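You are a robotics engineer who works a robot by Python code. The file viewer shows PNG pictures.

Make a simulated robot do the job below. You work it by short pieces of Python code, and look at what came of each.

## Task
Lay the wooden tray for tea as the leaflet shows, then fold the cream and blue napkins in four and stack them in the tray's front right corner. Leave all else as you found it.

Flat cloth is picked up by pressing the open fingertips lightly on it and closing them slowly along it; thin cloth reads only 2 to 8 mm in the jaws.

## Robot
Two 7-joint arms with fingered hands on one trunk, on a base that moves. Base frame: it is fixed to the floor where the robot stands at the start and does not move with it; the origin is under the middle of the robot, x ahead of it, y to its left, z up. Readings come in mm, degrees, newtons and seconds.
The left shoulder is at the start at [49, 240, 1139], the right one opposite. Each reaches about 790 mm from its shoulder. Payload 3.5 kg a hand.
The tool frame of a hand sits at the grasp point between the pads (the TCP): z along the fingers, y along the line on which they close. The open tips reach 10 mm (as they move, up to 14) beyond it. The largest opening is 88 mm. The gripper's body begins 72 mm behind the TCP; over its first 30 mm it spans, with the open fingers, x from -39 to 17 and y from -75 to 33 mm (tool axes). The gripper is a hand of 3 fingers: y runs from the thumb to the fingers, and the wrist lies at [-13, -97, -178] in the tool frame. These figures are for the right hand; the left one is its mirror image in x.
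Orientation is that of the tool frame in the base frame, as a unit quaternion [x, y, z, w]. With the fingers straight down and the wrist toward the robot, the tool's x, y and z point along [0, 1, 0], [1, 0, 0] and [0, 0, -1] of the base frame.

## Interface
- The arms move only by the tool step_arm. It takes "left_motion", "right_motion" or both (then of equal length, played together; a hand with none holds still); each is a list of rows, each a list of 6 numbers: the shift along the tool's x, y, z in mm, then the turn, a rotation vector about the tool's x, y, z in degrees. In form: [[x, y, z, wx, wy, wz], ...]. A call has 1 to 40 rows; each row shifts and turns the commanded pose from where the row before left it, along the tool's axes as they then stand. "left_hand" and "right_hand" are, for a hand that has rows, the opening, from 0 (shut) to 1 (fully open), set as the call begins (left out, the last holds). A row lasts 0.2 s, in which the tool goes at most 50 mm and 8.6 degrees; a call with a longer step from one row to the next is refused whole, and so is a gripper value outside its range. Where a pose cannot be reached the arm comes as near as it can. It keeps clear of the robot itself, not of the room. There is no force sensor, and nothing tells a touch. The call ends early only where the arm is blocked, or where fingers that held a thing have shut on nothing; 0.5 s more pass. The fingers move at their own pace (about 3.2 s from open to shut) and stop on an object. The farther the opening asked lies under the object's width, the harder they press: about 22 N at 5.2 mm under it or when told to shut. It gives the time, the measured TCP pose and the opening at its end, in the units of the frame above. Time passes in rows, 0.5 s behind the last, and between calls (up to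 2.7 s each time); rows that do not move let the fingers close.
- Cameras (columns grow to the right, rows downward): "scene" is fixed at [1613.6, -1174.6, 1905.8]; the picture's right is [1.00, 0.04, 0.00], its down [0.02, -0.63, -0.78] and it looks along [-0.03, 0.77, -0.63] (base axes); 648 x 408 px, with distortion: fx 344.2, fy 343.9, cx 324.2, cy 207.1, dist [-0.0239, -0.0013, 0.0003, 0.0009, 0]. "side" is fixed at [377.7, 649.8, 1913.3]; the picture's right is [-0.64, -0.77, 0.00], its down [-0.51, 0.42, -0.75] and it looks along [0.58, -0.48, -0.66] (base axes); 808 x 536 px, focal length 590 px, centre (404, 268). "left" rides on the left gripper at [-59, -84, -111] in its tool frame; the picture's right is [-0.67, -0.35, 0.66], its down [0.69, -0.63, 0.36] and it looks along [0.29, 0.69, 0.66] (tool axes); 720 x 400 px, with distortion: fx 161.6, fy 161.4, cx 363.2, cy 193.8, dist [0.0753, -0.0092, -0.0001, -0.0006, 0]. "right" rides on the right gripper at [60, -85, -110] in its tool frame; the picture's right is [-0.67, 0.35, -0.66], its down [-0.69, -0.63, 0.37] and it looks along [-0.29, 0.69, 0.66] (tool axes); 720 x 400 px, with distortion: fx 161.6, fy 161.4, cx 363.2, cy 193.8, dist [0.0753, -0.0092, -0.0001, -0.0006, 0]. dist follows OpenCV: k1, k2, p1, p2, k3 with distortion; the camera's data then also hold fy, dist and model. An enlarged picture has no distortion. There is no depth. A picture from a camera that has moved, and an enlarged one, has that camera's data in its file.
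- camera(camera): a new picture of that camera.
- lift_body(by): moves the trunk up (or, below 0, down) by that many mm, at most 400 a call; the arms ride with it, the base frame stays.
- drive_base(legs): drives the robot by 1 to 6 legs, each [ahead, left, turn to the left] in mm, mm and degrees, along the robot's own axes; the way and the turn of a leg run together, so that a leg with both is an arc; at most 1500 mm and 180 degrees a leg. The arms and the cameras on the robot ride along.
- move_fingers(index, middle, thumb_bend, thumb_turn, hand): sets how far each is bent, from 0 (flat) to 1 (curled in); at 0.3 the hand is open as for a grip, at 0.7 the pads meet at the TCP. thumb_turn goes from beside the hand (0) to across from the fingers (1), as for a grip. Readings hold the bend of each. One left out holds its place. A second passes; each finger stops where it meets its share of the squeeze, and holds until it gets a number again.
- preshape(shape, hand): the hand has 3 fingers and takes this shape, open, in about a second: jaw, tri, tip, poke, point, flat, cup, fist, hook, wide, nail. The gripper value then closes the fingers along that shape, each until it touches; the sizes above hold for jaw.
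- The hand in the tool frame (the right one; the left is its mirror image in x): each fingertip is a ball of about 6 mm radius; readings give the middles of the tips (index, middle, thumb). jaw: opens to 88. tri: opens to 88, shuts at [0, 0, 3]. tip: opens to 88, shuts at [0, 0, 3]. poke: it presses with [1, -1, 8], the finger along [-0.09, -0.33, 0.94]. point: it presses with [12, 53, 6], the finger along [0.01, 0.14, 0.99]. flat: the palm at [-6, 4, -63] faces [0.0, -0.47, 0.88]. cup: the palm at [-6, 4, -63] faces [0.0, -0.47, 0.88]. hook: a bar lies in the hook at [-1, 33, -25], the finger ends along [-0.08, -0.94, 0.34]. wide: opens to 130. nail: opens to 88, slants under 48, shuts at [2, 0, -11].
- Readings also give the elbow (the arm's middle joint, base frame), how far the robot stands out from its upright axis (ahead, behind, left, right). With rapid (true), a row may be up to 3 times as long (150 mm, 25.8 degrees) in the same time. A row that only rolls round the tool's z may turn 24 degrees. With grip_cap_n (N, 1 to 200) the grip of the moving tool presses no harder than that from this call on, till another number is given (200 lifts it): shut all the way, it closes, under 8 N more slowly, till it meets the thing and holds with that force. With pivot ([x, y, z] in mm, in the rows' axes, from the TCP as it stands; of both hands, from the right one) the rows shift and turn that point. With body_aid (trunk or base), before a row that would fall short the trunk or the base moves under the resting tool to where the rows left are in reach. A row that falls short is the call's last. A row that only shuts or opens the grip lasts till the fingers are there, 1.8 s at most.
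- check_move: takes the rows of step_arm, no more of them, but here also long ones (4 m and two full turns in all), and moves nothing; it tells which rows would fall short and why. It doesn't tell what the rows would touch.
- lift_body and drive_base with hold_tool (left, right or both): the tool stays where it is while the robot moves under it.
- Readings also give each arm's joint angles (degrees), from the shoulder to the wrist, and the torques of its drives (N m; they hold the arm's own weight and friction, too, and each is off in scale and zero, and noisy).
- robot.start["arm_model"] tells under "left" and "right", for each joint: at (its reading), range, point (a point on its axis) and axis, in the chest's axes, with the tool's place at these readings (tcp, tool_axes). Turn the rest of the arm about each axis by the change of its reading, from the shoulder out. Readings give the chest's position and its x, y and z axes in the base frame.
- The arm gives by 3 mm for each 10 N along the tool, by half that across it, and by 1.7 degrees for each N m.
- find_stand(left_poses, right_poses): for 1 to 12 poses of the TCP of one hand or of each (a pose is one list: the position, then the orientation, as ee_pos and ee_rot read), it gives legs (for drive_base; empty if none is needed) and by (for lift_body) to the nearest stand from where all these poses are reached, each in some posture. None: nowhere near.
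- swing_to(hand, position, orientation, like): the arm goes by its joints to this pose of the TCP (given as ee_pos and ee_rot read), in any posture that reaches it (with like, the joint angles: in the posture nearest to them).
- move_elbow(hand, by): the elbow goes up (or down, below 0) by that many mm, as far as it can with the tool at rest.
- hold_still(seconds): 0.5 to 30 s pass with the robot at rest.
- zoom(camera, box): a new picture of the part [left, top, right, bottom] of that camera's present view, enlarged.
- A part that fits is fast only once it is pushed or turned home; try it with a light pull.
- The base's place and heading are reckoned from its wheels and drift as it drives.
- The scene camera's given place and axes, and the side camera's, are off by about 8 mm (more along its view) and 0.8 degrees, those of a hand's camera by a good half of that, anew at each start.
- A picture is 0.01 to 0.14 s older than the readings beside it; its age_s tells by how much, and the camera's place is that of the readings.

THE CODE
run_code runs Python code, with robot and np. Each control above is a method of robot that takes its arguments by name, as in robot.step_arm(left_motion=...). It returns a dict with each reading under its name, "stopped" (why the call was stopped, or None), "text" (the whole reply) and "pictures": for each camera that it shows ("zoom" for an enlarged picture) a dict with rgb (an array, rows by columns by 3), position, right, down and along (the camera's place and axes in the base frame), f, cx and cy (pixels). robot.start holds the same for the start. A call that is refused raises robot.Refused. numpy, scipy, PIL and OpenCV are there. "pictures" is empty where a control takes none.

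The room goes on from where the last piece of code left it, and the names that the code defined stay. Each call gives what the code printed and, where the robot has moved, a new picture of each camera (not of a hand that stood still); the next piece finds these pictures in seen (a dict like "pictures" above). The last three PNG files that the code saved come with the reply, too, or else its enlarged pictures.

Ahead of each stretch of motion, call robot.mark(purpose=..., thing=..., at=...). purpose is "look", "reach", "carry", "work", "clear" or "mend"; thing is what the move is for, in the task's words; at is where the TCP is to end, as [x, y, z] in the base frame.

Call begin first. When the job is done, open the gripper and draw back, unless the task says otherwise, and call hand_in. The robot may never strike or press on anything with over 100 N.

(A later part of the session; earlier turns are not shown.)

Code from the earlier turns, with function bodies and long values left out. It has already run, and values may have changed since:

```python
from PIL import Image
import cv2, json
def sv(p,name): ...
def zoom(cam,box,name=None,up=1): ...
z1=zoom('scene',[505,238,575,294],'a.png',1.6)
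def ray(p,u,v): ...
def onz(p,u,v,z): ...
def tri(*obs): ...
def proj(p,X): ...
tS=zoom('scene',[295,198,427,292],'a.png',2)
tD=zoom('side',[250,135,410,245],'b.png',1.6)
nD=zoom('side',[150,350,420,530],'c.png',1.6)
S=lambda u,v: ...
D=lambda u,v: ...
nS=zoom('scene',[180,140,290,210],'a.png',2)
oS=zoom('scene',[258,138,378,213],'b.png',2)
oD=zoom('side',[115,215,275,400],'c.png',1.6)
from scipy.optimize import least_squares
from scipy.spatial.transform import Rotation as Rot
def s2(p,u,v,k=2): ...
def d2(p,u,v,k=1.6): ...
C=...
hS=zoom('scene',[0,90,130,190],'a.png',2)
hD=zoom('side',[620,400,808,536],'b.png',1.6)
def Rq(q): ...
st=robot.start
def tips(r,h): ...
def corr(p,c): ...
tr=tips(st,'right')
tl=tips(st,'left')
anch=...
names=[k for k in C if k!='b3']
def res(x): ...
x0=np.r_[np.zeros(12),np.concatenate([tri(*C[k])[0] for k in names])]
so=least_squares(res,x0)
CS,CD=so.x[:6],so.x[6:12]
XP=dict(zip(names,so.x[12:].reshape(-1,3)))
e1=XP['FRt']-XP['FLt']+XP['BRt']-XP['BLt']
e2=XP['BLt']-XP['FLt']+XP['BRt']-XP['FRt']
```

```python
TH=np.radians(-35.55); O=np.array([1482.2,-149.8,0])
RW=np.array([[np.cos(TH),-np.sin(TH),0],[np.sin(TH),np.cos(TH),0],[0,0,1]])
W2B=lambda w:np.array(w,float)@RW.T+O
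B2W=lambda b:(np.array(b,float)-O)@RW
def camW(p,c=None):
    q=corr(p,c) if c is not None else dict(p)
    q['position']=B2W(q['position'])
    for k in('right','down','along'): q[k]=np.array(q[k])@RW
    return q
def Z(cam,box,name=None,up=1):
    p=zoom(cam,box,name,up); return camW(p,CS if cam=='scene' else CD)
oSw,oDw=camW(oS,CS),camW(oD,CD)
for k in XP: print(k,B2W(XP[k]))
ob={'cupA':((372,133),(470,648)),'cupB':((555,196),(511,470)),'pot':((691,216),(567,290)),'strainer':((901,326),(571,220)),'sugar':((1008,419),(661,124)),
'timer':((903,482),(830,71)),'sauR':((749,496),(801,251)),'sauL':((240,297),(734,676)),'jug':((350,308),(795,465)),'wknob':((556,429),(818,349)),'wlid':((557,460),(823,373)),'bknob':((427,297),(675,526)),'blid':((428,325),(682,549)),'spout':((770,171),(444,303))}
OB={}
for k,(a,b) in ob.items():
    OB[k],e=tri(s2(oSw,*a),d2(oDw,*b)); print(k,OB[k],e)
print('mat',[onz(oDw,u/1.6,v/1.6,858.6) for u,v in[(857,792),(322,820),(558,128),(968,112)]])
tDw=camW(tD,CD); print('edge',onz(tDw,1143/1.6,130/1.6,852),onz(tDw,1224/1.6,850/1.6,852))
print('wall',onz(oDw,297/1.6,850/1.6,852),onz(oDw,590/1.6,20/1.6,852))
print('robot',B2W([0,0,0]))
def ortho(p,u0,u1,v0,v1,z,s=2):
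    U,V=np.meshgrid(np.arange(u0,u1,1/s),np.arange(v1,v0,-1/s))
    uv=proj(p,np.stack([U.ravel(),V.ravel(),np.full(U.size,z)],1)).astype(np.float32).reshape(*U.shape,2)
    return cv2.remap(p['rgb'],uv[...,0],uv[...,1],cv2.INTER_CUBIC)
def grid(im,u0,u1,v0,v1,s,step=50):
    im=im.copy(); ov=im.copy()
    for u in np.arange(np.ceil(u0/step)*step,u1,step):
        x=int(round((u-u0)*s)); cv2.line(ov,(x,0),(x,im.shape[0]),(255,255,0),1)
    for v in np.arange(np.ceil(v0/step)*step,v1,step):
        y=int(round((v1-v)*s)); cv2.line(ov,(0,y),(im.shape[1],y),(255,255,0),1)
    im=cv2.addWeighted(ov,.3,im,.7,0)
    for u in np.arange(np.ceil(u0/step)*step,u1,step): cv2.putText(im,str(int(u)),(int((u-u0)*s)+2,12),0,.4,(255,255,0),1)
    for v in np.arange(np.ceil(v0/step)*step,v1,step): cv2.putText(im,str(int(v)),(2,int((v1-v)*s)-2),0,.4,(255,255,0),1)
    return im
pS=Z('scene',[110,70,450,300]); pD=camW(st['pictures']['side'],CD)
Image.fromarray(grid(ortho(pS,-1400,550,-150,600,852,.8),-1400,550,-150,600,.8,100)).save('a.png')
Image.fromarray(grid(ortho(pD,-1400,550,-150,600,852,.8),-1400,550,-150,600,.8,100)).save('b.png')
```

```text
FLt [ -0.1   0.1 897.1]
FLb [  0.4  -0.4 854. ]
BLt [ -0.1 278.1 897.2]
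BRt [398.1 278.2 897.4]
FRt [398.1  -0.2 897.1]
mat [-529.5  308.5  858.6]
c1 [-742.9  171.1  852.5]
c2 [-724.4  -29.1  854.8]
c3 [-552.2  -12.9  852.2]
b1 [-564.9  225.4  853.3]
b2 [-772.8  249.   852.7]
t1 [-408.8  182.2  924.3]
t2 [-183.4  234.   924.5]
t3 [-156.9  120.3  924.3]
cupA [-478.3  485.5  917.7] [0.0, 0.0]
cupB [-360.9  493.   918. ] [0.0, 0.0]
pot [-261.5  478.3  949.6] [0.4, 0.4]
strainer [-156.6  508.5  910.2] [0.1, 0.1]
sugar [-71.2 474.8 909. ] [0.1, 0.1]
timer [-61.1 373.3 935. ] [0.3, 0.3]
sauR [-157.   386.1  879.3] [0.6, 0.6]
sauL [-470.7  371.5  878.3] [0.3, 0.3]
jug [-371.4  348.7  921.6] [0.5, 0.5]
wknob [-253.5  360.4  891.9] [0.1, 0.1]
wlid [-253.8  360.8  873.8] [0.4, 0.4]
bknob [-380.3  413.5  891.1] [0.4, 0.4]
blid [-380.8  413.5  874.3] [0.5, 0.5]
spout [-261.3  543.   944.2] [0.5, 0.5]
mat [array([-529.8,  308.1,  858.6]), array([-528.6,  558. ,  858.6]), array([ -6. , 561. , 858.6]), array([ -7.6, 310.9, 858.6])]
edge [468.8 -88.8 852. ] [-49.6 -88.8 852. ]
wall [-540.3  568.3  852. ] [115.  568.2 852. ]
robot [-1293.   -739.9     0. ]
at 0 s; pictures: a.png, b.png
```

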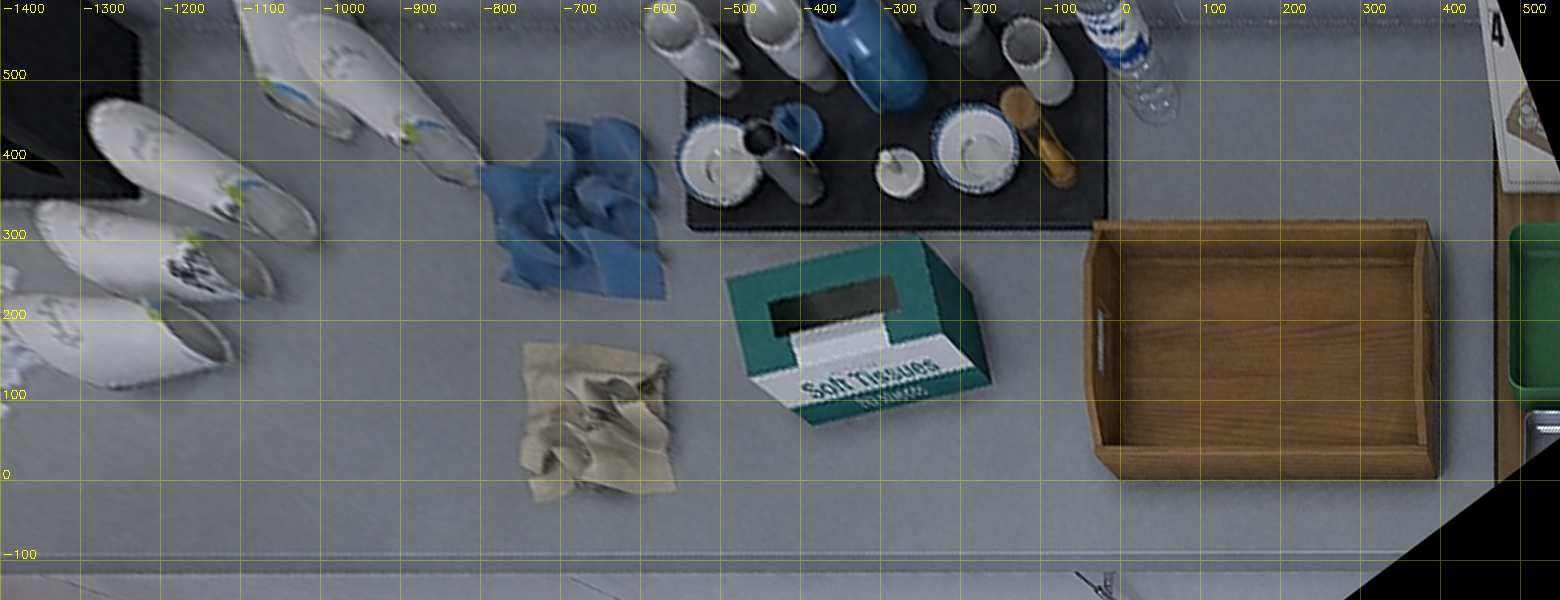

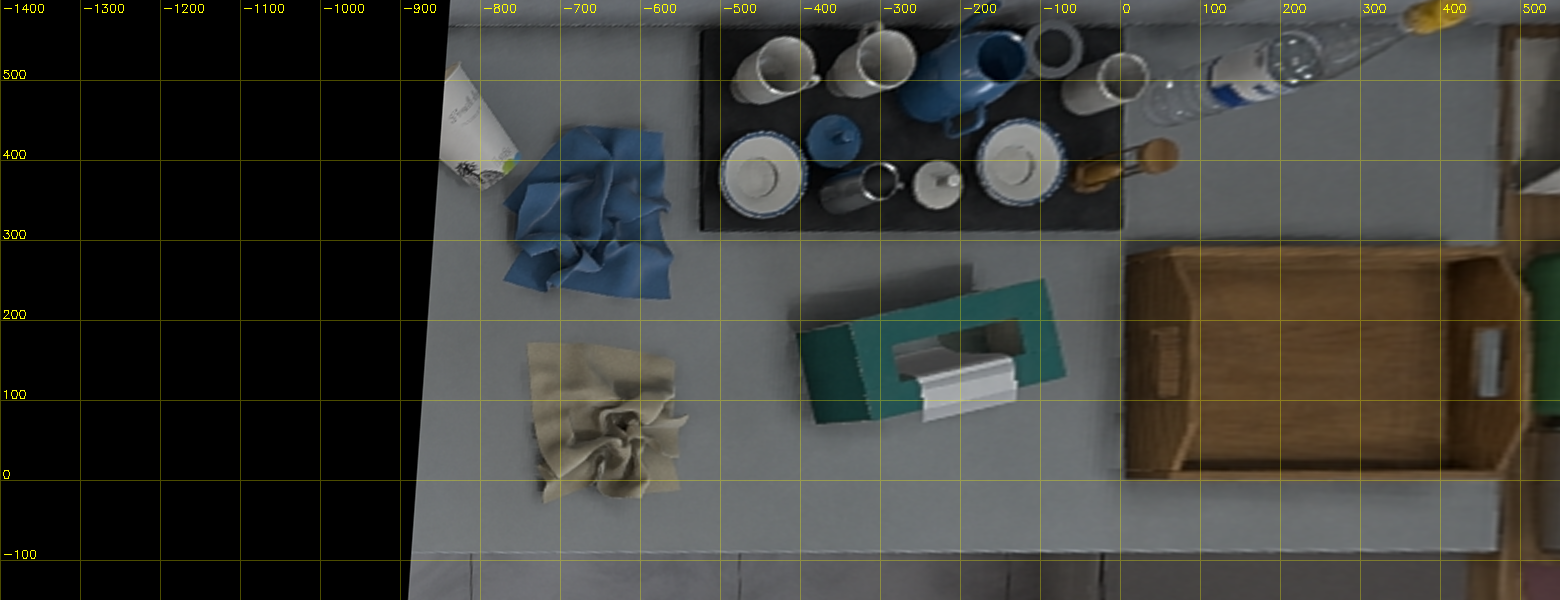

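```python
src=np.float32([(354,142),(777,316),(652,553),(243,370)])/1.6
s=3; m=20
dst=np.float32([(0,0),(398,0),(398,278),(0,278)])*s+m*s
H=cv2.getPerspectiveTransform(src,dst)
im=cv2.warpPerspective(z1['rgb'],H,((398+2*m)*s,(278+2*m)*s),flags=cv2.INTER_CUBIC)
im=np.clip(im.astype(float)*1.7,0,255).astype(np.uint8)
Image.fromarray(grid(im,-m,398+m,-m,278+m,s,20)).save('a.png')
q1=Z('side',[135,300,245,385],'b.png',1.6)
q2=Z('scene',[268,142,332,190],'c.png',2)
```

```text
at 0 s; pictures: a.png, b.png, c.png
```

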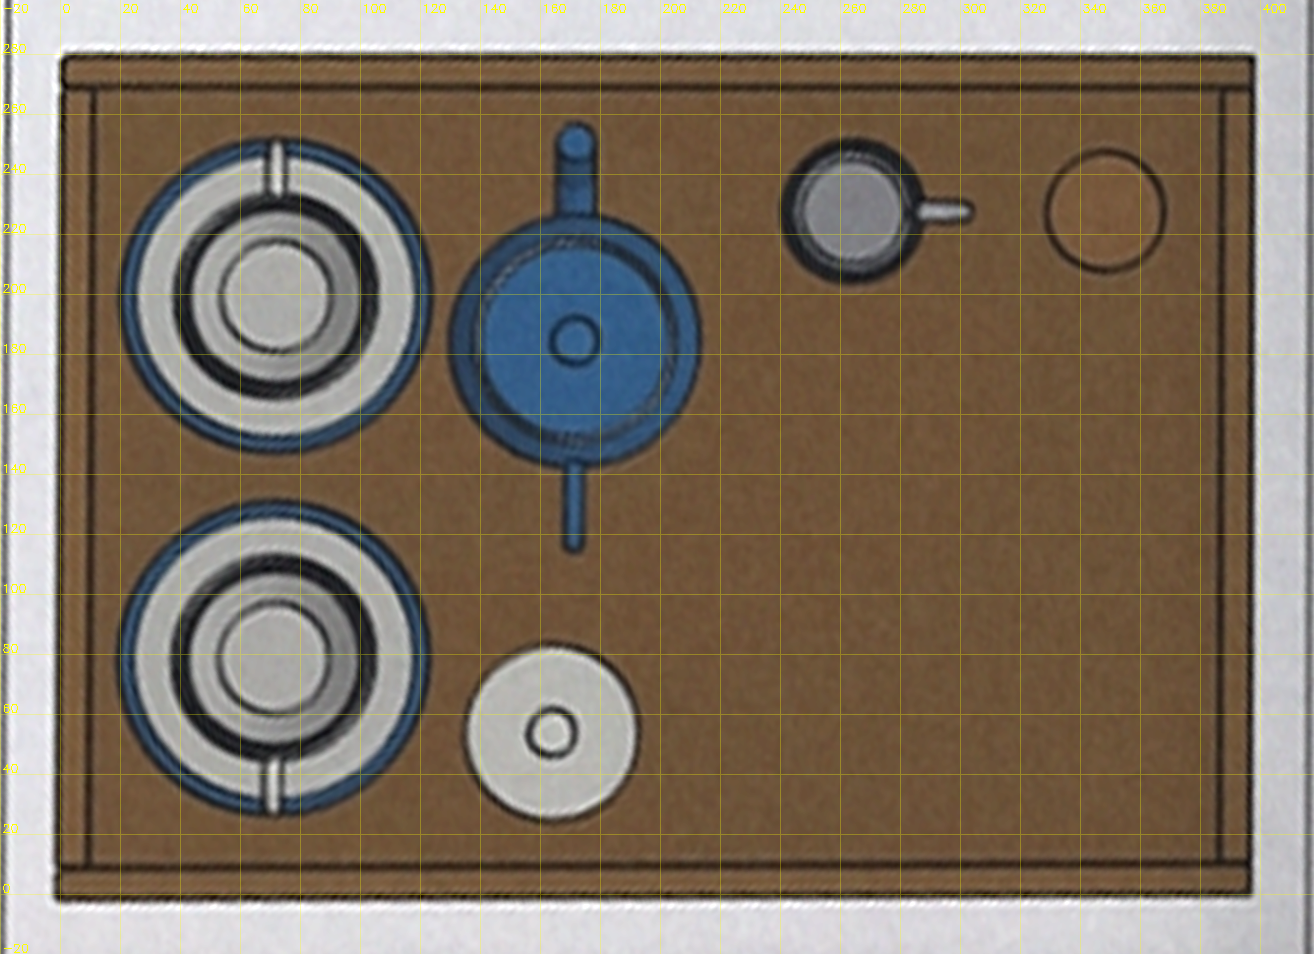

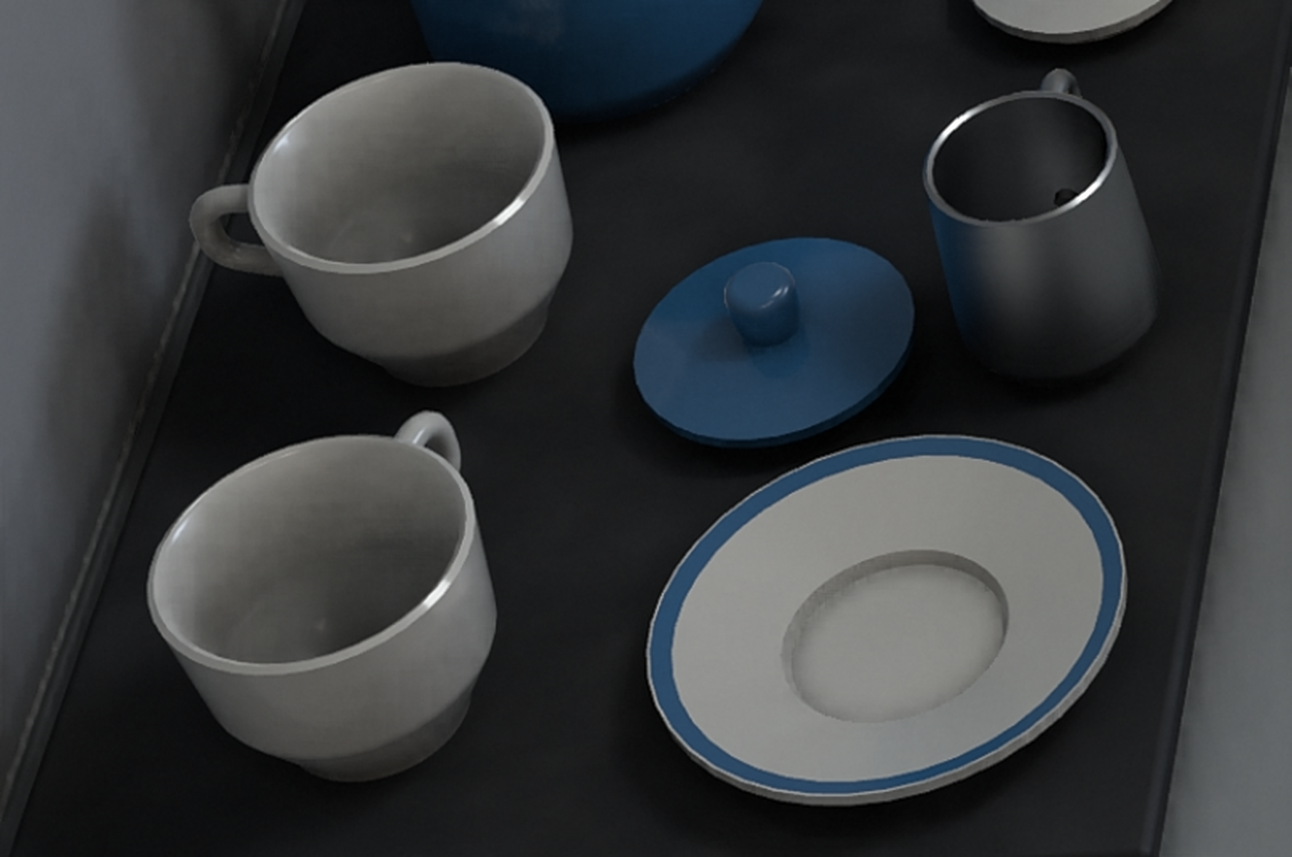

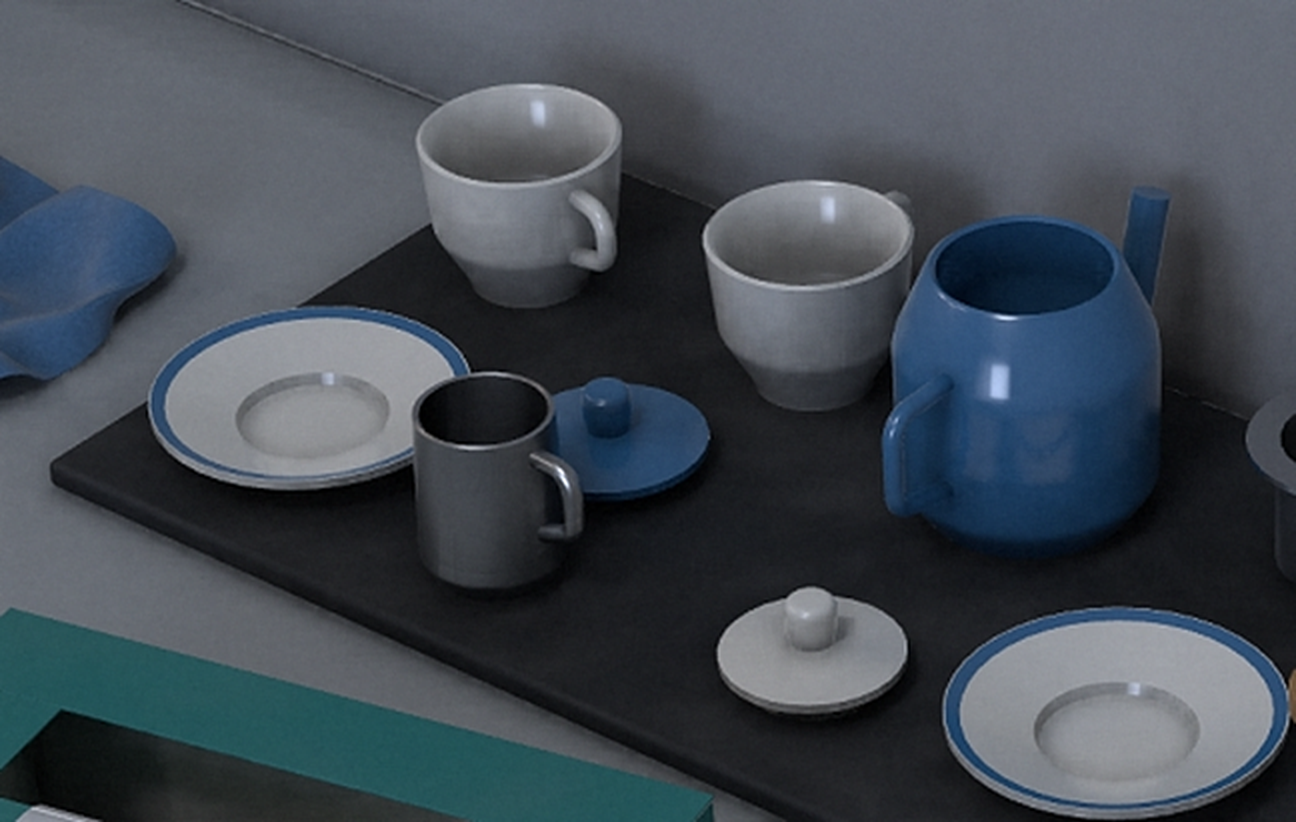

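```python
bS=Z('scene',[0,160,280,370],'a.png',2)
def Rdown(yaw,tilt=0,roll=0):
    # tool axes in W: y (thumb->fingers) at yaw deg from +u ; tilt>0 leans the fingers forward (z toward +y)
    a=np.radians(yaw); y=np.array([np.cos(a),np.sin(a),0]); z=np.array([0,0,-1.]); x=np.cross(y,z)
    return np.stack([x,y,z],1)@Rot.from_euler('x',-tilt,degrees=True).as_matrix()@Rot.from_euler('y',roll,degrees=True).as_matrix()
def poseB(p,R): return [float(v) for v in np.r_[W2B(p),Rot.from_matrix(RW@R).as_quat()]]
print(Rdown(90,20).round(2).tolist())
def fs(**k):
    r=robot.find_stand(**k); print(r['text']); 
    if r.get('legs'):
        x,y,h=r0['robot x, y, heading']
        for a,l,t in r['legs']:
            hr=np.radians(h); x+=a*np.cos(hr)-l*np.sin(hr); y+=a*np.sin(hr)+l*np.cos(hr); h+=t
        print('W',B2W([x,y,0]),h-np.degrees(TH))
r0=st
fs(left_poses=[poseB(p,Rdown(50)) for p in[(-478,485,900),(-157,508,905),(-261,478,900),(72,79,880),(72,199,880),(172,184,950)]])
fs(right_poses=[poseB(p,Rdown(120)) for p in[(-157,508,905),(-261,478,900),(72,79,880),(348,228,920),(172,184,950)]])
```

```text
[[-1.0, 0.0, 0.0], [0.0, 0.94, 0.34], [0.0, 0.34, -0.94]]
legs: [[1050.0, -225.0, 0.0], [0.0, 0.0, -30.0]]
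by: 0.0
W [-308.9 -313.     0. ] 5.649999999999999
legs: None
by: None
at 0 s; pictures: scene, side, a.png
```

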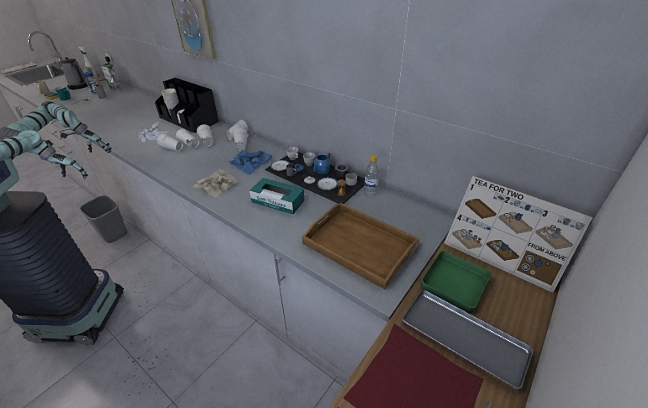

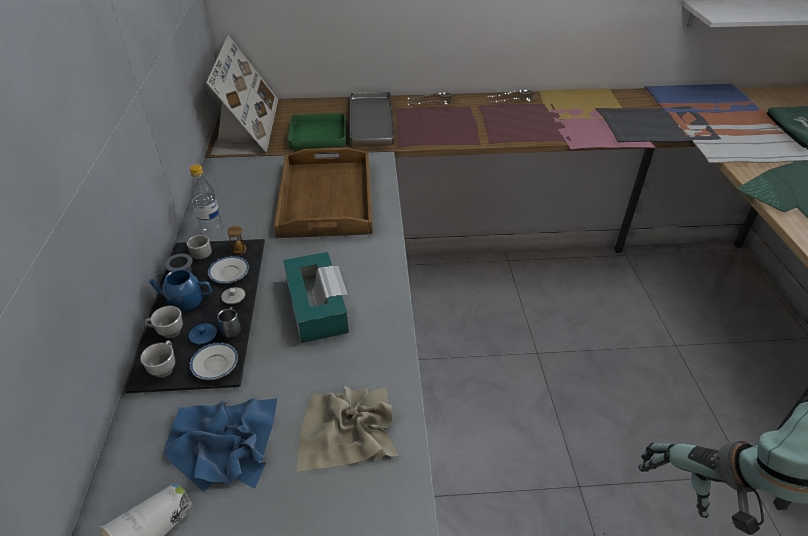

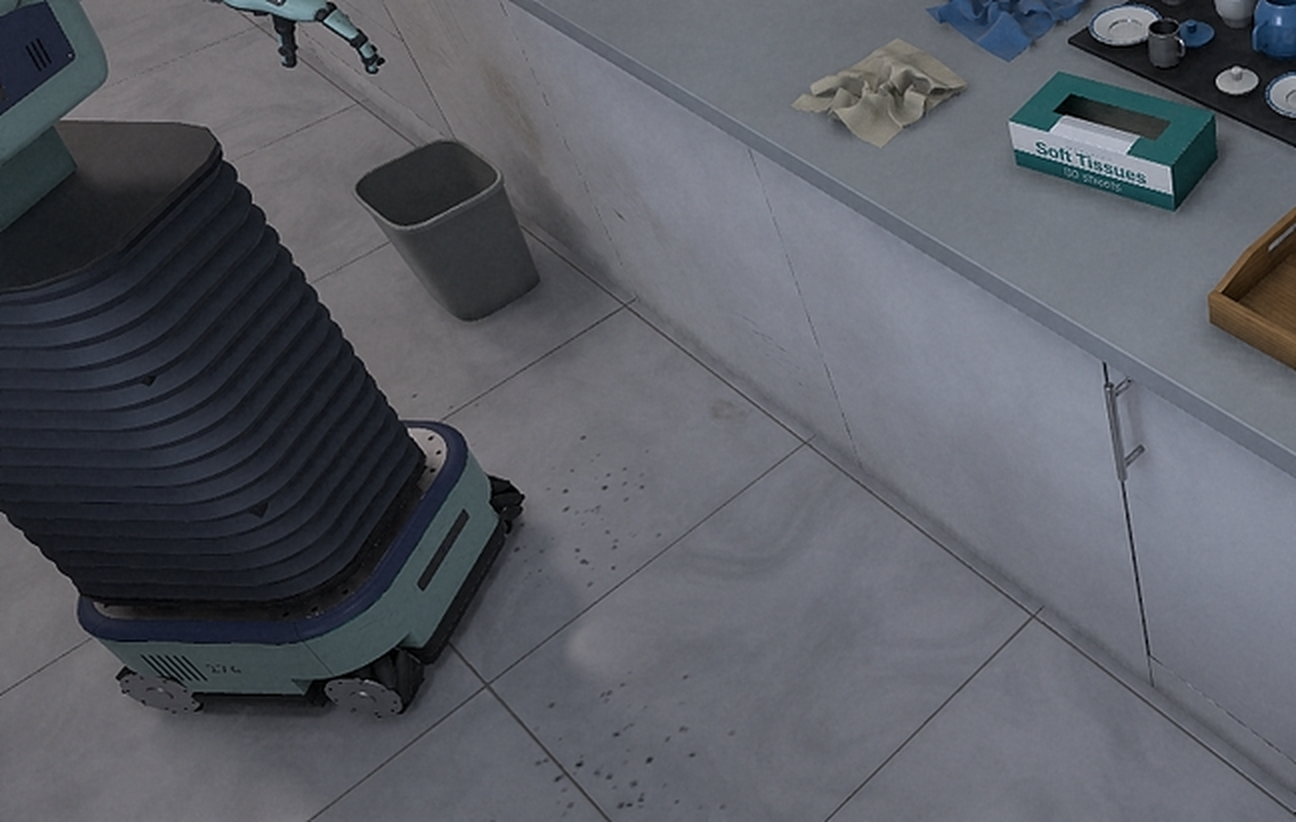

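```python
for n,(u,v),z in[('FRw',(363,697),72),('RRw',(160,692),72),('bump1',(428,662),35),('bump2',(505,527),35),('FLw',(523,500),72),('top1',(222,150),850),('top2',(118,252),850),('top3',(208,126),850),('rim',(467,452),250),('rim2',(372,612),250)]:
    print(n,W2B(onz(bS,u/2,v/2,z)))
print('cab',onz(bS,1153/2,686/2,0),onz(bS,862/2,467/2,0),'bin',onz(bS,470/2,320/2,0),onz(bS,540/2,280/2,0))
o,d=ray(bS,1150/2,655/2); print(o+d*(-20-o[0])/d[0]); o,d=ray(bS,1105/2,363/2); print(o+d*(-20-o[0])/d[0])
AM=st['arm_model']
def fk(h,q,full=False):
    m=AM[h]; T=np.eye(4); pts=[]
    for i in range(7):
        a=np.array(m['axis'][i]);a=a/np.linalg.norm(a);p=np.array(m['point'][i])
        pts.append((T[:3,:3]@p+T[:3,3],T[:3,:3]@a))
        R=Rot.from_rotvec(a*np.radians(q[i]-m['at'][i])).as_matrix()
        A=np.eye(4);A[:3,:3]=R;A[:3,3]=p-R@p; T=T@A
    R0=Rot.from_matrix(np.array(m['tool_axes']).T).as_matrix()
    P=T[:3,:3]@np.array(m['tcp'])+T[:3,3]; R=T[:3,:3]@R0
    return (P,R,pts) if full else (P,R)
for h in('left','right'):
    P,R=fk(h,st[h+'_joint angles']); print(np.array(st['chest position'])+np.array(st['chest axes']).T@P)
    P,R,pts=fk(h,[0]*7,True); print(P,R.round(2).tolist()); 
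    for p,a in pts: print(p,a.round(2).tolist())
```

```text
FRw [ 172.8 -196.1   72. ]
RRw [-140.  -195.9   72. ]
bump1 [ 212.2 -116.3   35. ]
bump2 [208.2 135.5  35. ]
FLw [239.6 164.7  72. ]
top1 [149.5 142.2 850. ]
top2 [156.1 -57.  850. ]
top3 [ 95.  193.9 850. ]
rim [237.4 124.8 250. ]
rim2 [ 250.5 -163.2  250. ]
cab [-132.9  -44.6    0. ] [-842.8  -44.7    0. ] bin [-1790.6  -287.2     0. ] [-1788.7  -138.4     0. ]
[ -20.  -138.4  331.1]
[ -20.  -142.4  897.2]
[ 377.4  353.6 1006.7]
[   9.4  227.2 -786.1] [[-0.0, 0.8, -0.6], [1.0, 0.0, 0.0], [0.0, -0.6, -0.8]]
[ 37.  171.2   1.1] [0.0, -0.95, -0.3]
[ 36.9 238.6   1.3] [1.0, 0.0, 0.0]
[ 37.2 238.7 -89. ] [-0.0, -0.0, 1.0]
[  66.6  239.1 -299.8] [0.0, -1.0, -0.0]
[  38.   239.2 -391.3] [-0.0, -0.0, 1.0]
[  38.5  239.5 -585.6] [-0.0, -0.87, 0.5]
[  38.7  239.6 -640.7] [-0.0, -0.0, 1.0]
[ 463.3   36.4 1068.6]
[   9.6 -228.3 -787. ] [[-0.0, 0.8, -0.6], [1.0, 0.0, 0.0], [0.0, -0.6, -0.8]]
[  37.  -174.8    0.6] [-0.0, -0.96, 0.29]
[  37.  -242.2    0.5] [-1.0, -0.0, -0.0]
[  37.3 -242.1  -89.9] [0.0, 0.0, -1.0]
[  66.7 -241.7 -300.6] [0.0, -1.0, -0.0]
[  38.1 -241.5 -392.3] [0.0, 0.0, -1.0]
[  38.6 -241.2 -586.6] [0.0, -0.87, -0.5]
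[  38.7 -241.1 -641.6] [0.0, 0.0, -1.0]
at 0 s; pictures: none, as the robot has not moved
```

```python
def jac(h,q):
    P,R,pts=fk(h,q,True); J=np.zeros((6,7))
    for i,(p,a) in enumerate(pts): J[:3,i]=np.cross(a,P-p); J[3:,i]=a*200
    return P,R,J,pts
def ik(h,P,R,q0,it=60):
    q=np.array(q0,float); rg=np.array(AM[h]['range'])
    for k in range(it):
        p,r,J,pts=jac(h,q); e=np.r_[P-p,Rot.from_matrix(R@r.T).as_rotvec()*200]
        if np.linalg.norm(e)<.3: break
        n=np.linalg.norm(e); 
        if n>60: e*=60/n
        dq=J.T@np.linalg.solve(J@J.T+100*np.eye(6),e); q=np.clip(q+np.degrees(dq),rg[:,0]+2,rg[:,1]-2)
    return q,np.linalg.norm(e),pts
CH0=np.array([21.1,5.2,1139.6]); CA0=np.array(st['chest axes']).T
def toChest(stand,p,R,dz=0):
    u,v,hd=stand; Rz=Rot.from_euler('z',hd,degrees=True).as_matrix()
    c=np.array([u,v,dz])+Rz@CH0; A=Rz@CA0
    return A.T@(np.array(p,float)-c),A.T@R,c,A
seq=[('sugar',(-71,475,893),77),('',(164,54,895),20),('sauR',(-157,386,880),60),('',(72,199,880),45),('sauL',(-471,371,880),115),('',(72,79,880),45),('pot',(-261,478,900),48),('',(172,184,900),48),
('str',(-157,508,910),80),('',(172,184,955),40),('cupB',(-361,493,905),42),('',(72,199,912),42),('cupA',(-478,485,905),120),('',(72,79,912),30),('timer',(-61,373,930),75),('',(349,228,930),35),('jug',(-371,349,908),60),('',(264,228,908),60),('wl',(-254,361,886),95),('',(164,54,930),20),('bl',(-381,413,886),110),('',(172,184,970),35)]
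def test(stand,seq,h='left',q=None):
    q=np.array(st[h+'_joint angles']) if q is None else q; pp=None
    for n,p,y in seq:
        steps=[(np.array(p,float),y)] if pp is None else [(pp[0]+(np.array(p)-pp[0])*t+[0,0,120*np.sin(np.pi*t)],pp[1]+(y-pp[1])*t) for t in np.linspace(0,1,7)[1:]]
        for a,b in steps:
            P,R,c,A=toChest(stand,a,Rdown(b)); q,e,pts=ik(h,P,R,q)
        pp=(np.array(p,float),y); print(n,p,y,round(e,1),q.round(),'elb',(c+A@pts[3][0]).round())
test((-270,-340,10),seq)
```

```text
sugar (-71, 475, 893) 77 0.1 [ -9.  72.  28.  75.  68. -80.  68.] elb [-320.  194. 1053.]
 (164, 54, 895) 20 0.0 [ 36.  71. -31. 121.  70. -91.  89.] elb [-169.  193. 1055.]
sauR (-157, 386, 880) 60 0.3 [  51.  128. -104.  104.   42.  -11.  101.] elb [-331.  164. 1278.]
 (72, 199, 880) 45 0.0 [ 10.  97. -21. 120.  66. -70. 104.] elb [-263.  212. 1163.]
sauL (-471, 371, 880) 115 0.2 [  58.  140. -142.   98.   27.  -11.  148.] elb [-393.  120. 1293.]
 (72, 79, 880) 45 0.0 [ 46.  91. -56. 137.  68. -96. 133.] elb [-200.  211. 1147.]
pot (-261, 478, 900) 48 0.2 [ 112.  139. -140.   66.  145.  -39.  -28.] elb [-401.  156. 1184.]
 (172, 184, 900) 48 0.0 [ 35.  74. -26. 105.  72. -97. 101.] elb [-179.  198. 1067.]
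str (-157, 508, 910) 80 0.0 [-16.  68.  44.  70.  69. -81.  56.] elb [-352.  183. 1048.]
 (172, 184, 955) 40 0.0 [-42. 140.  23. 100.  87. -39.  95.] elb [-144.  133. 1300.]
cupB (-361, 493, 905) 42 0.0 [ -19.   59.   90.   47.   89. -101.  -22.] elb [-390.  160. 1029.]
 (72, 199, 912) 42 0.0 [   2.   67.   12.  120.   74. -102.   86.] elb [-284.  189. 1020.]
cupA (-478, 485, 905) 120 0.0 [-30.  49.  82.  67.  54. -93.  61.] elb [-442.  117. 1011.]
 (72, 79, 912) 30 0.0 [  11.   72.   -4.  137.   75. -106.  100.] elb [-254.  197. 1038.]
timer (-61, 373, 930) 75 0.0 [ -12.   61.   40.  104.   72. -108.   86.] elb [-346.  172. 1013.]
 (349, 228, 930) 35 0.2 [ 69.  46. -23.  42.  59. -78.  47.] elb [ -12.  103. 1076.]
jug (-371, 349, 908) 60 0.0 [ -24.   27.   93.  105.   91. -115.   20.] elb [-439.   33.  926.]
 (264, 228, 908) 60 0.2 [ 56.  61. -36.  73.  67. -98.  98.] elb [ -82.  159. 1066.]
wl (-254, 361, 886) 95 0.1 [ 33. 135. -98. 116.  41. -28. 144.] elb [-324.  141. 1315.]
 (164, 54, 930) 20 0.1 [ 55.  84. -50. 123.  75. -82.  94.] elb [-161.  203. 1139.]
bl (-381, 413, 886) 110 0.0 [  49.  134. -124.   97.   57.  -16.  125.] elb [-356.  144. 1293.]
 (172, 184, 970) 35 0.1 [ 62.  94. -57. 107.  84. -73.  86.] elb [-191.  206. 1187.]
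at 0 s; pictures: none, as the robot has not moved
```

```python
def legto(r,u,v,hd):
    x,y,h=r['robot x, y, heading']; b=W2B([u,v,0]); d=b[:2]-[x,y]; a=np.radians(h)
    return [float(d[0]*np.cos(a)+d[1]*np.sin(a)),float(-d[0]*np.sin(a)+d[1]*np.cos(a)),float(hd+np.degrees(TH)-h)]
leg=legto(st,-330,-420,10); print(leg)
robot.mark(purpose='reach',thing='sugar bowl',at=[float(v) for v in W2B([-18,-4,1004])])
r=robot.drive_base(legs=[leg]); print(r['text'])
x,y,h=r['robot x, y, heading']; print(B2W([x,y,0]),h-np.degrees(TH))
```

```text
[970.494176122536, -299.64348536232325, -25.65]
t: 5.7
left_ee_pos: [1368.1, -324.1, 1004.1]
left_ee_rot: [0.844, 0.537, 0.0, -0.001]
left_grip_width: 87.7
left_shape: jaw
left_bend: [0.3, 0.3, 0.3, 0.97]
left_fingertips: [[-4.3, 48.7, 2.2], [9.6, 50.1, 2.3], [-0.2, -49.7, 1.1]]
left_joint angles: [-15.8, 90.9, 33.3, 137.3, 95.4, -81.4, 70.9]
left_joint torques: [2.56, 6.15, 4.67, -0.01, -0.13, -0.05, 0.0]
left_elbow: [1153.0, -17.0, 1155.0]
right_ee_pos: [1311.4, -647.9, 1065.8]
right_ee_rot: [0.844, 0.537, -0.002, -0.001]
right_grip_width: 87.7
right_shape: jaw
right_bend: [0.3, 0.3, 0.3, 0.97]
right_fingertips: [[5.1, 48.3, 2.6], [-8.8, 50.8, 3.5], [0.4, -49.6, 1.3]]
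right_joint angles: [124.4, 37.4, -89.4, 106.9, -129.3, 93.1, -108.8]
right_joint torques: [11.12, 3.44, 5.54, -2.63, -0.45, 0.02, 0.02]
right_elbow: [1072.0, -860.0, 1308.0]
trunk travel left (down, up): [-219.0, 235.0]
robot x, y, heading: [871.2, -481.6, -25.1]
stands out: [530.0, 260.0, 610.0, 310.0]
chest position: [889.6, -490.2, 1142.0]
chest axes: [[0.8953, -0.4195, -0.1496], [0.4241, 0.9056, -0.0013], [0.136, -0.0623, 0.9887]]
[-304.2 -625.2    0. ] 10.449999999999996
at 6 s; pictures: scene, right, left, side
```

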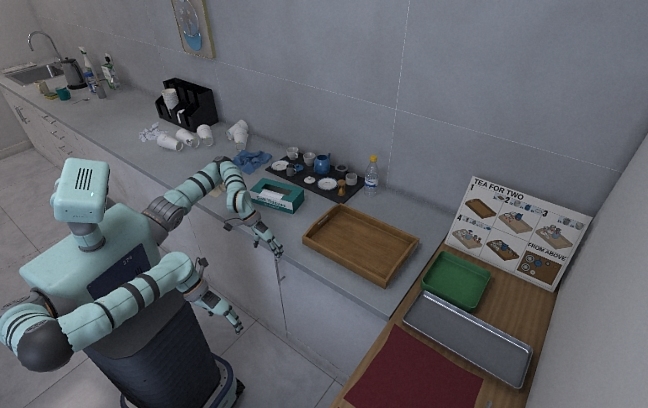

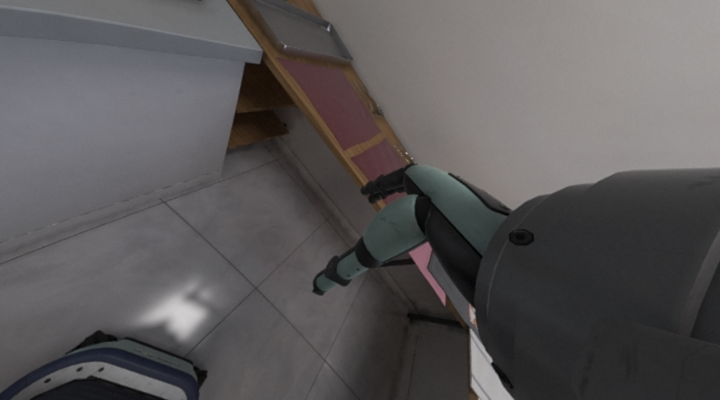

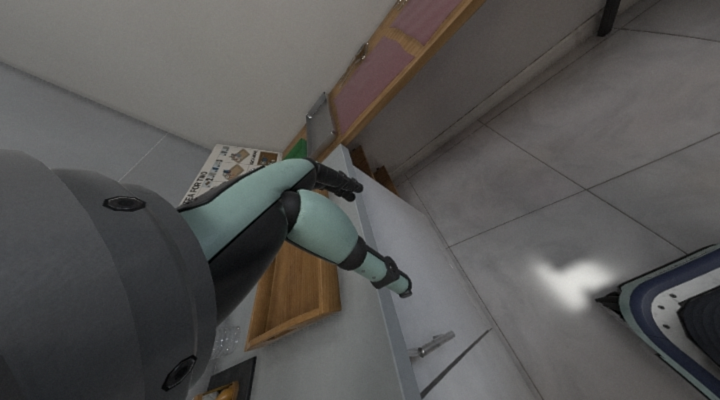

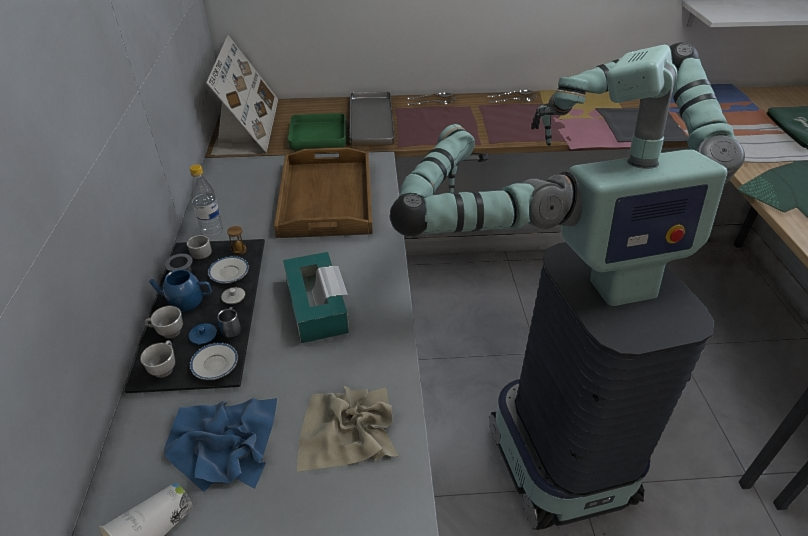

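```python
def camfull(cam): return camW(st['pictures'][cam],CS if cam=='scene' else CD)
FS,FD=camfull('scene'),camfull('side')
def Zat(cam,X,half=120,name=None,up=1.6):
    p=FS if cam=='scene' else FD
    u,v=proj(p,X)[0]; d=np.linalg.norm(np.array(X)-p['position']); hh=half*p['f']/d
    H_,W_=p['rgb'].shape[:2]; hw=hh*W_/H_
    u=np.clip(u,hw,W_-hw); v=np.clip(v,hh,H_-hh)
    return Z(cam,[u-hw,v-hh,u+hw,v+hh],name,up)
def show(p,name,pts=(),up=1.6,lines=(),gain=1.0,rad=None):
    im=cv2.resize(np.clip(p['rgb']*float(gain),0,255).astype(np.uint8),None,fx=up,fy=up,interpolation=cv2.INTER_CUBIC)
    for X in pts:
        u,v=proj(p,X)[0]*up
        if rad:
            rr=rad*p['f']*up/((np.array(X)-p['position'])@p['along']); cv2.circle(im,(int(u*16),int(v*16)),int(rr*16),(255,0,0),1,cv2.LINE_AA,4)
        else: cv2.drawMarker(im,(int(round(u)),int(round(v))),(255,0,0),cv2.MARKER_CROSS,9,1)
    for L in lines:
        uv=(proj(p,L)*up*16).astype(np.int32); cv2.polylines(im,[uv],False,(255,255,0),1,cv2.LINE_AA,4)
    if name: Image.fromarray(im).save(name)
    return im
T=B2W(tips(r,'left')); T2=B2W(tips(r,'right'))
a=Zat('scene',T.mean(0),110); show(a,'a.png',T,2,rad=6,gain=1.5)
b=Zat('side',T2.mean(0),110); show(b,'b.png',T2,1.6,rad=6,gain=1.5)
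c=Z('side',[420,230,740,536],'c.png',1.6)
```

```text
at 6 s; pictures: a.png, b.png, c.png
```

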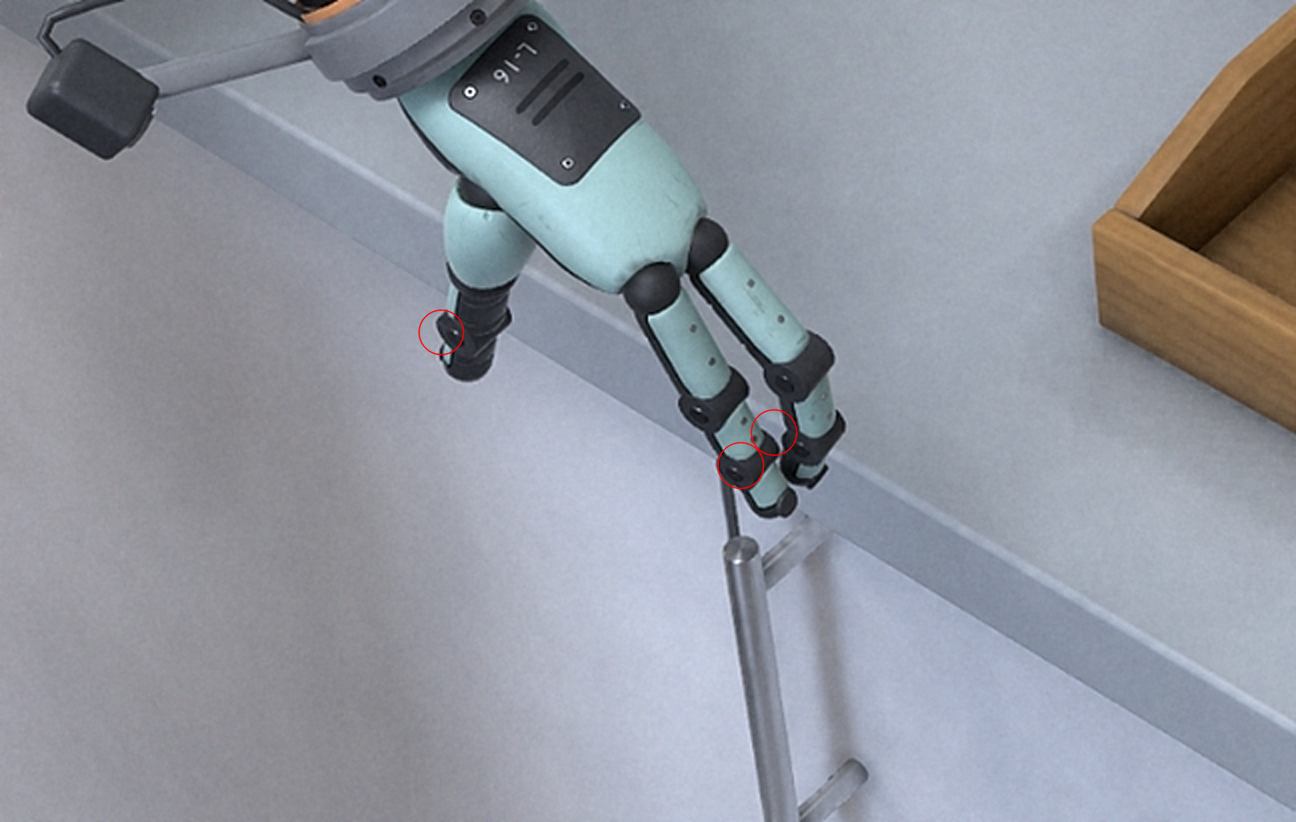

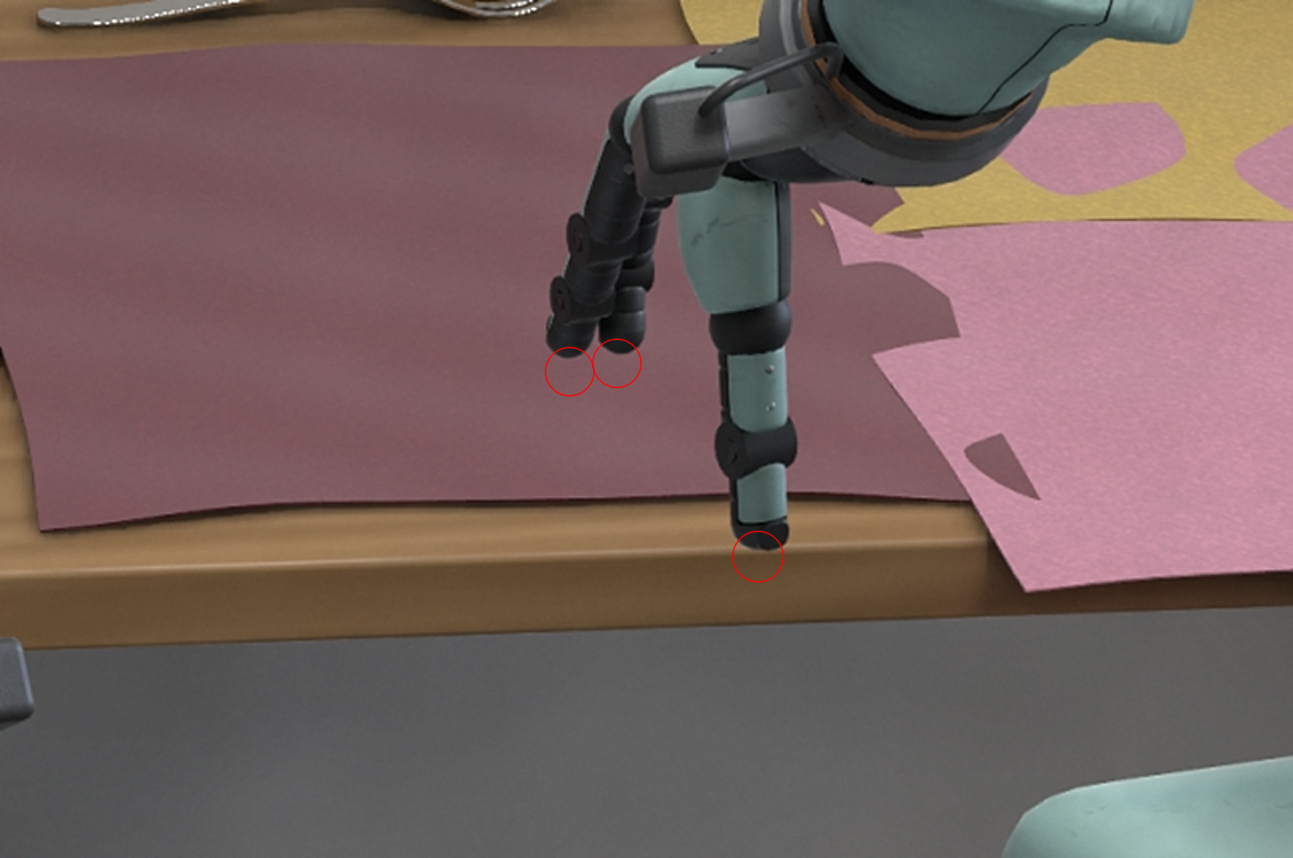

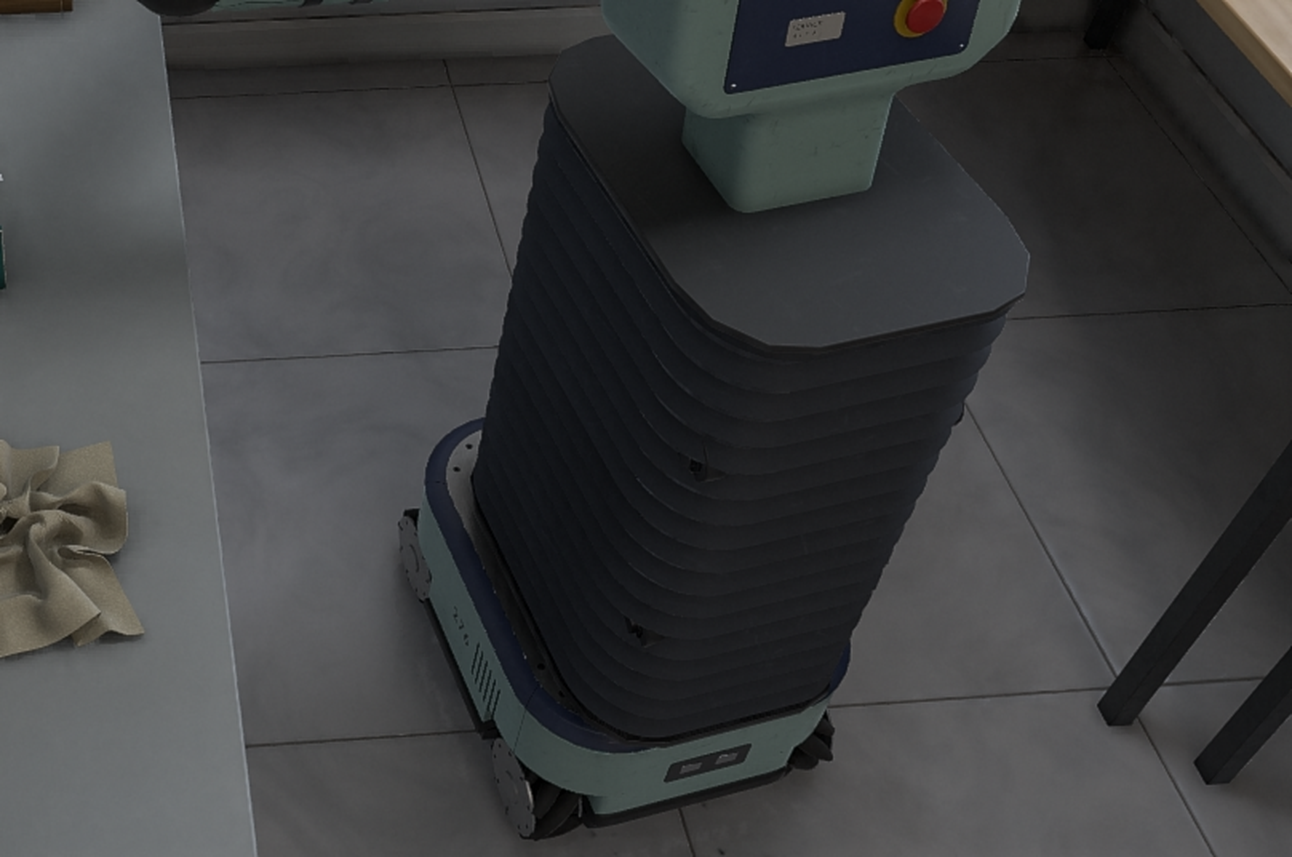

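```python
for n,(u,v),z in[('FLw',(413,557),72),('FLwf',(401,522),100),('RLw',(514,790),72),('rim',(427,480),260),('top',(550,85),885),('bel',(478,480),270)]:
    print(n,onz(c,u/1.6,v/1.6,z))
L=camW(seen['left'])
print('handle',tri(s2(a,741,548),(L,453,334)))
print('door gap',onz(L,488,331,0), [ (lambda o,d:o+d*(-20-o[0])/d[0])(*ray(L,u,v)) for u,v in[(488,331),(422,397)]])
```

```text
FLw [-168.6 -407.3   72. ]
FLwf [-133.8 -395.2  100. ]
RLw [-483.2 -465.7   72. ]
rim [-185. -402.  260.]
top [-185.8 -453.5  885. ]
bel [-196.4 -460.6  270. ]
handle (array([ -79.9, -125.4,  779.9]), [30.0, 30.0])
door gap [-158.3  -22.4    0. ] [array([ -20. , -401.6, 1635.9]), array([ -20. , -397.7, 1302.7])]
at 6 s; pictures: none, as the robot has not moved
```

```python
print('handle',tri(s2(a,741,548),(L,413,353)))
leg=legto(r,-285,-335,10.45); leg[2]=0.0; print(leg)
robot.mark(purpose='reach',thing='sugar bowl',at=[float(v) for v in W2B([25,80,1004])])
r=robot.drive_base(legs=[leg]); print(r['text'])
x,y,h=r['robot x, y, heading']; print(B2W([x,y,0]),h-np.degrees(TH))
T=B2W(tips(r,'left')); T2=B2W(tips(r,'right'))
a=Zat('scene',T.mean(0)+[0,0,30],110); show(a,'a.png',T,2,rad=6,gain=1.5)
b=Zat('side',T.mean(0)+[0,0,30],110); show(b,'b.png',T,1.6,rad=6,gain=1.5)
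```

```text
handle (array([-102.8,  -65.8,  745.8]), [6.1, 6.1])
[71.51887160448541, 281.9025912522326, 0.0]
t: 8.2
left_ee_pos: [1548.5, -101.1, 1003.3]
left_ee_rot: [0.842, 0.539, -0.001, 0.0]
left_grip_width: 87.7
left_shape: jaw
left_bend: [0.3, 0.3, 0.3, 0.97]
left_fingertips: [[-4.3, 48.7, 2.2], [9.6, 50.1, 2.3], [-0.2, -49.7, 1.1]]
left_joint angles: [-15.8, 90.8, 33.3, 137.3, 95.4, -81.4, 70.9]
left_joint torques: [3.28, 6.76, 4.58, -0.06, -0.15, -0.06, 0.03]
left_elbow: [1331.0, 204.0, 1155.0]
right_ee_pos: [1493.8, -425.1, 1065.7]
right_ee_rot: [0.842, 0.539, -0.002, -0.001]
right_grip_width: 87.7
right_shape: jaw
right_bend: [0.3, 0.3, 0.3, 0.97]
right_fingertips: [[5.1, 48.3, 2.6], [-8.8, 50.8, 3.5], [0.4, -49.6, 1.3]]
right_joint angles: [124.4, 37.3, -89.4, 106.9, -129.3, 93.1, -108.9]
right_joint torques: [10.53, 4.3, 5.33, -3.02, -0.55, -0.13, 0.03]
right_elbow: [1255.0, -640.0, 1308.0]
trunk travel left (down, up): [-219.0, 235.0]
robot x, y, heading: [1054.4, -265.1, -24.7]
stands out: [530.0, 250.0, 610.0, 310.0]
chest position: [1071.0, -269.9, 1142.0]
chest axes: [[0.8977, -0.4146, -0.1494], [0.4189, 0.908, -0.0029], [0.1368, -0.06, 0.9888]]
[-281.  -342.5    0. ] 10.849999999999998
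at 8 s; pictures: scene, right, left, side, a.png, b.png
```

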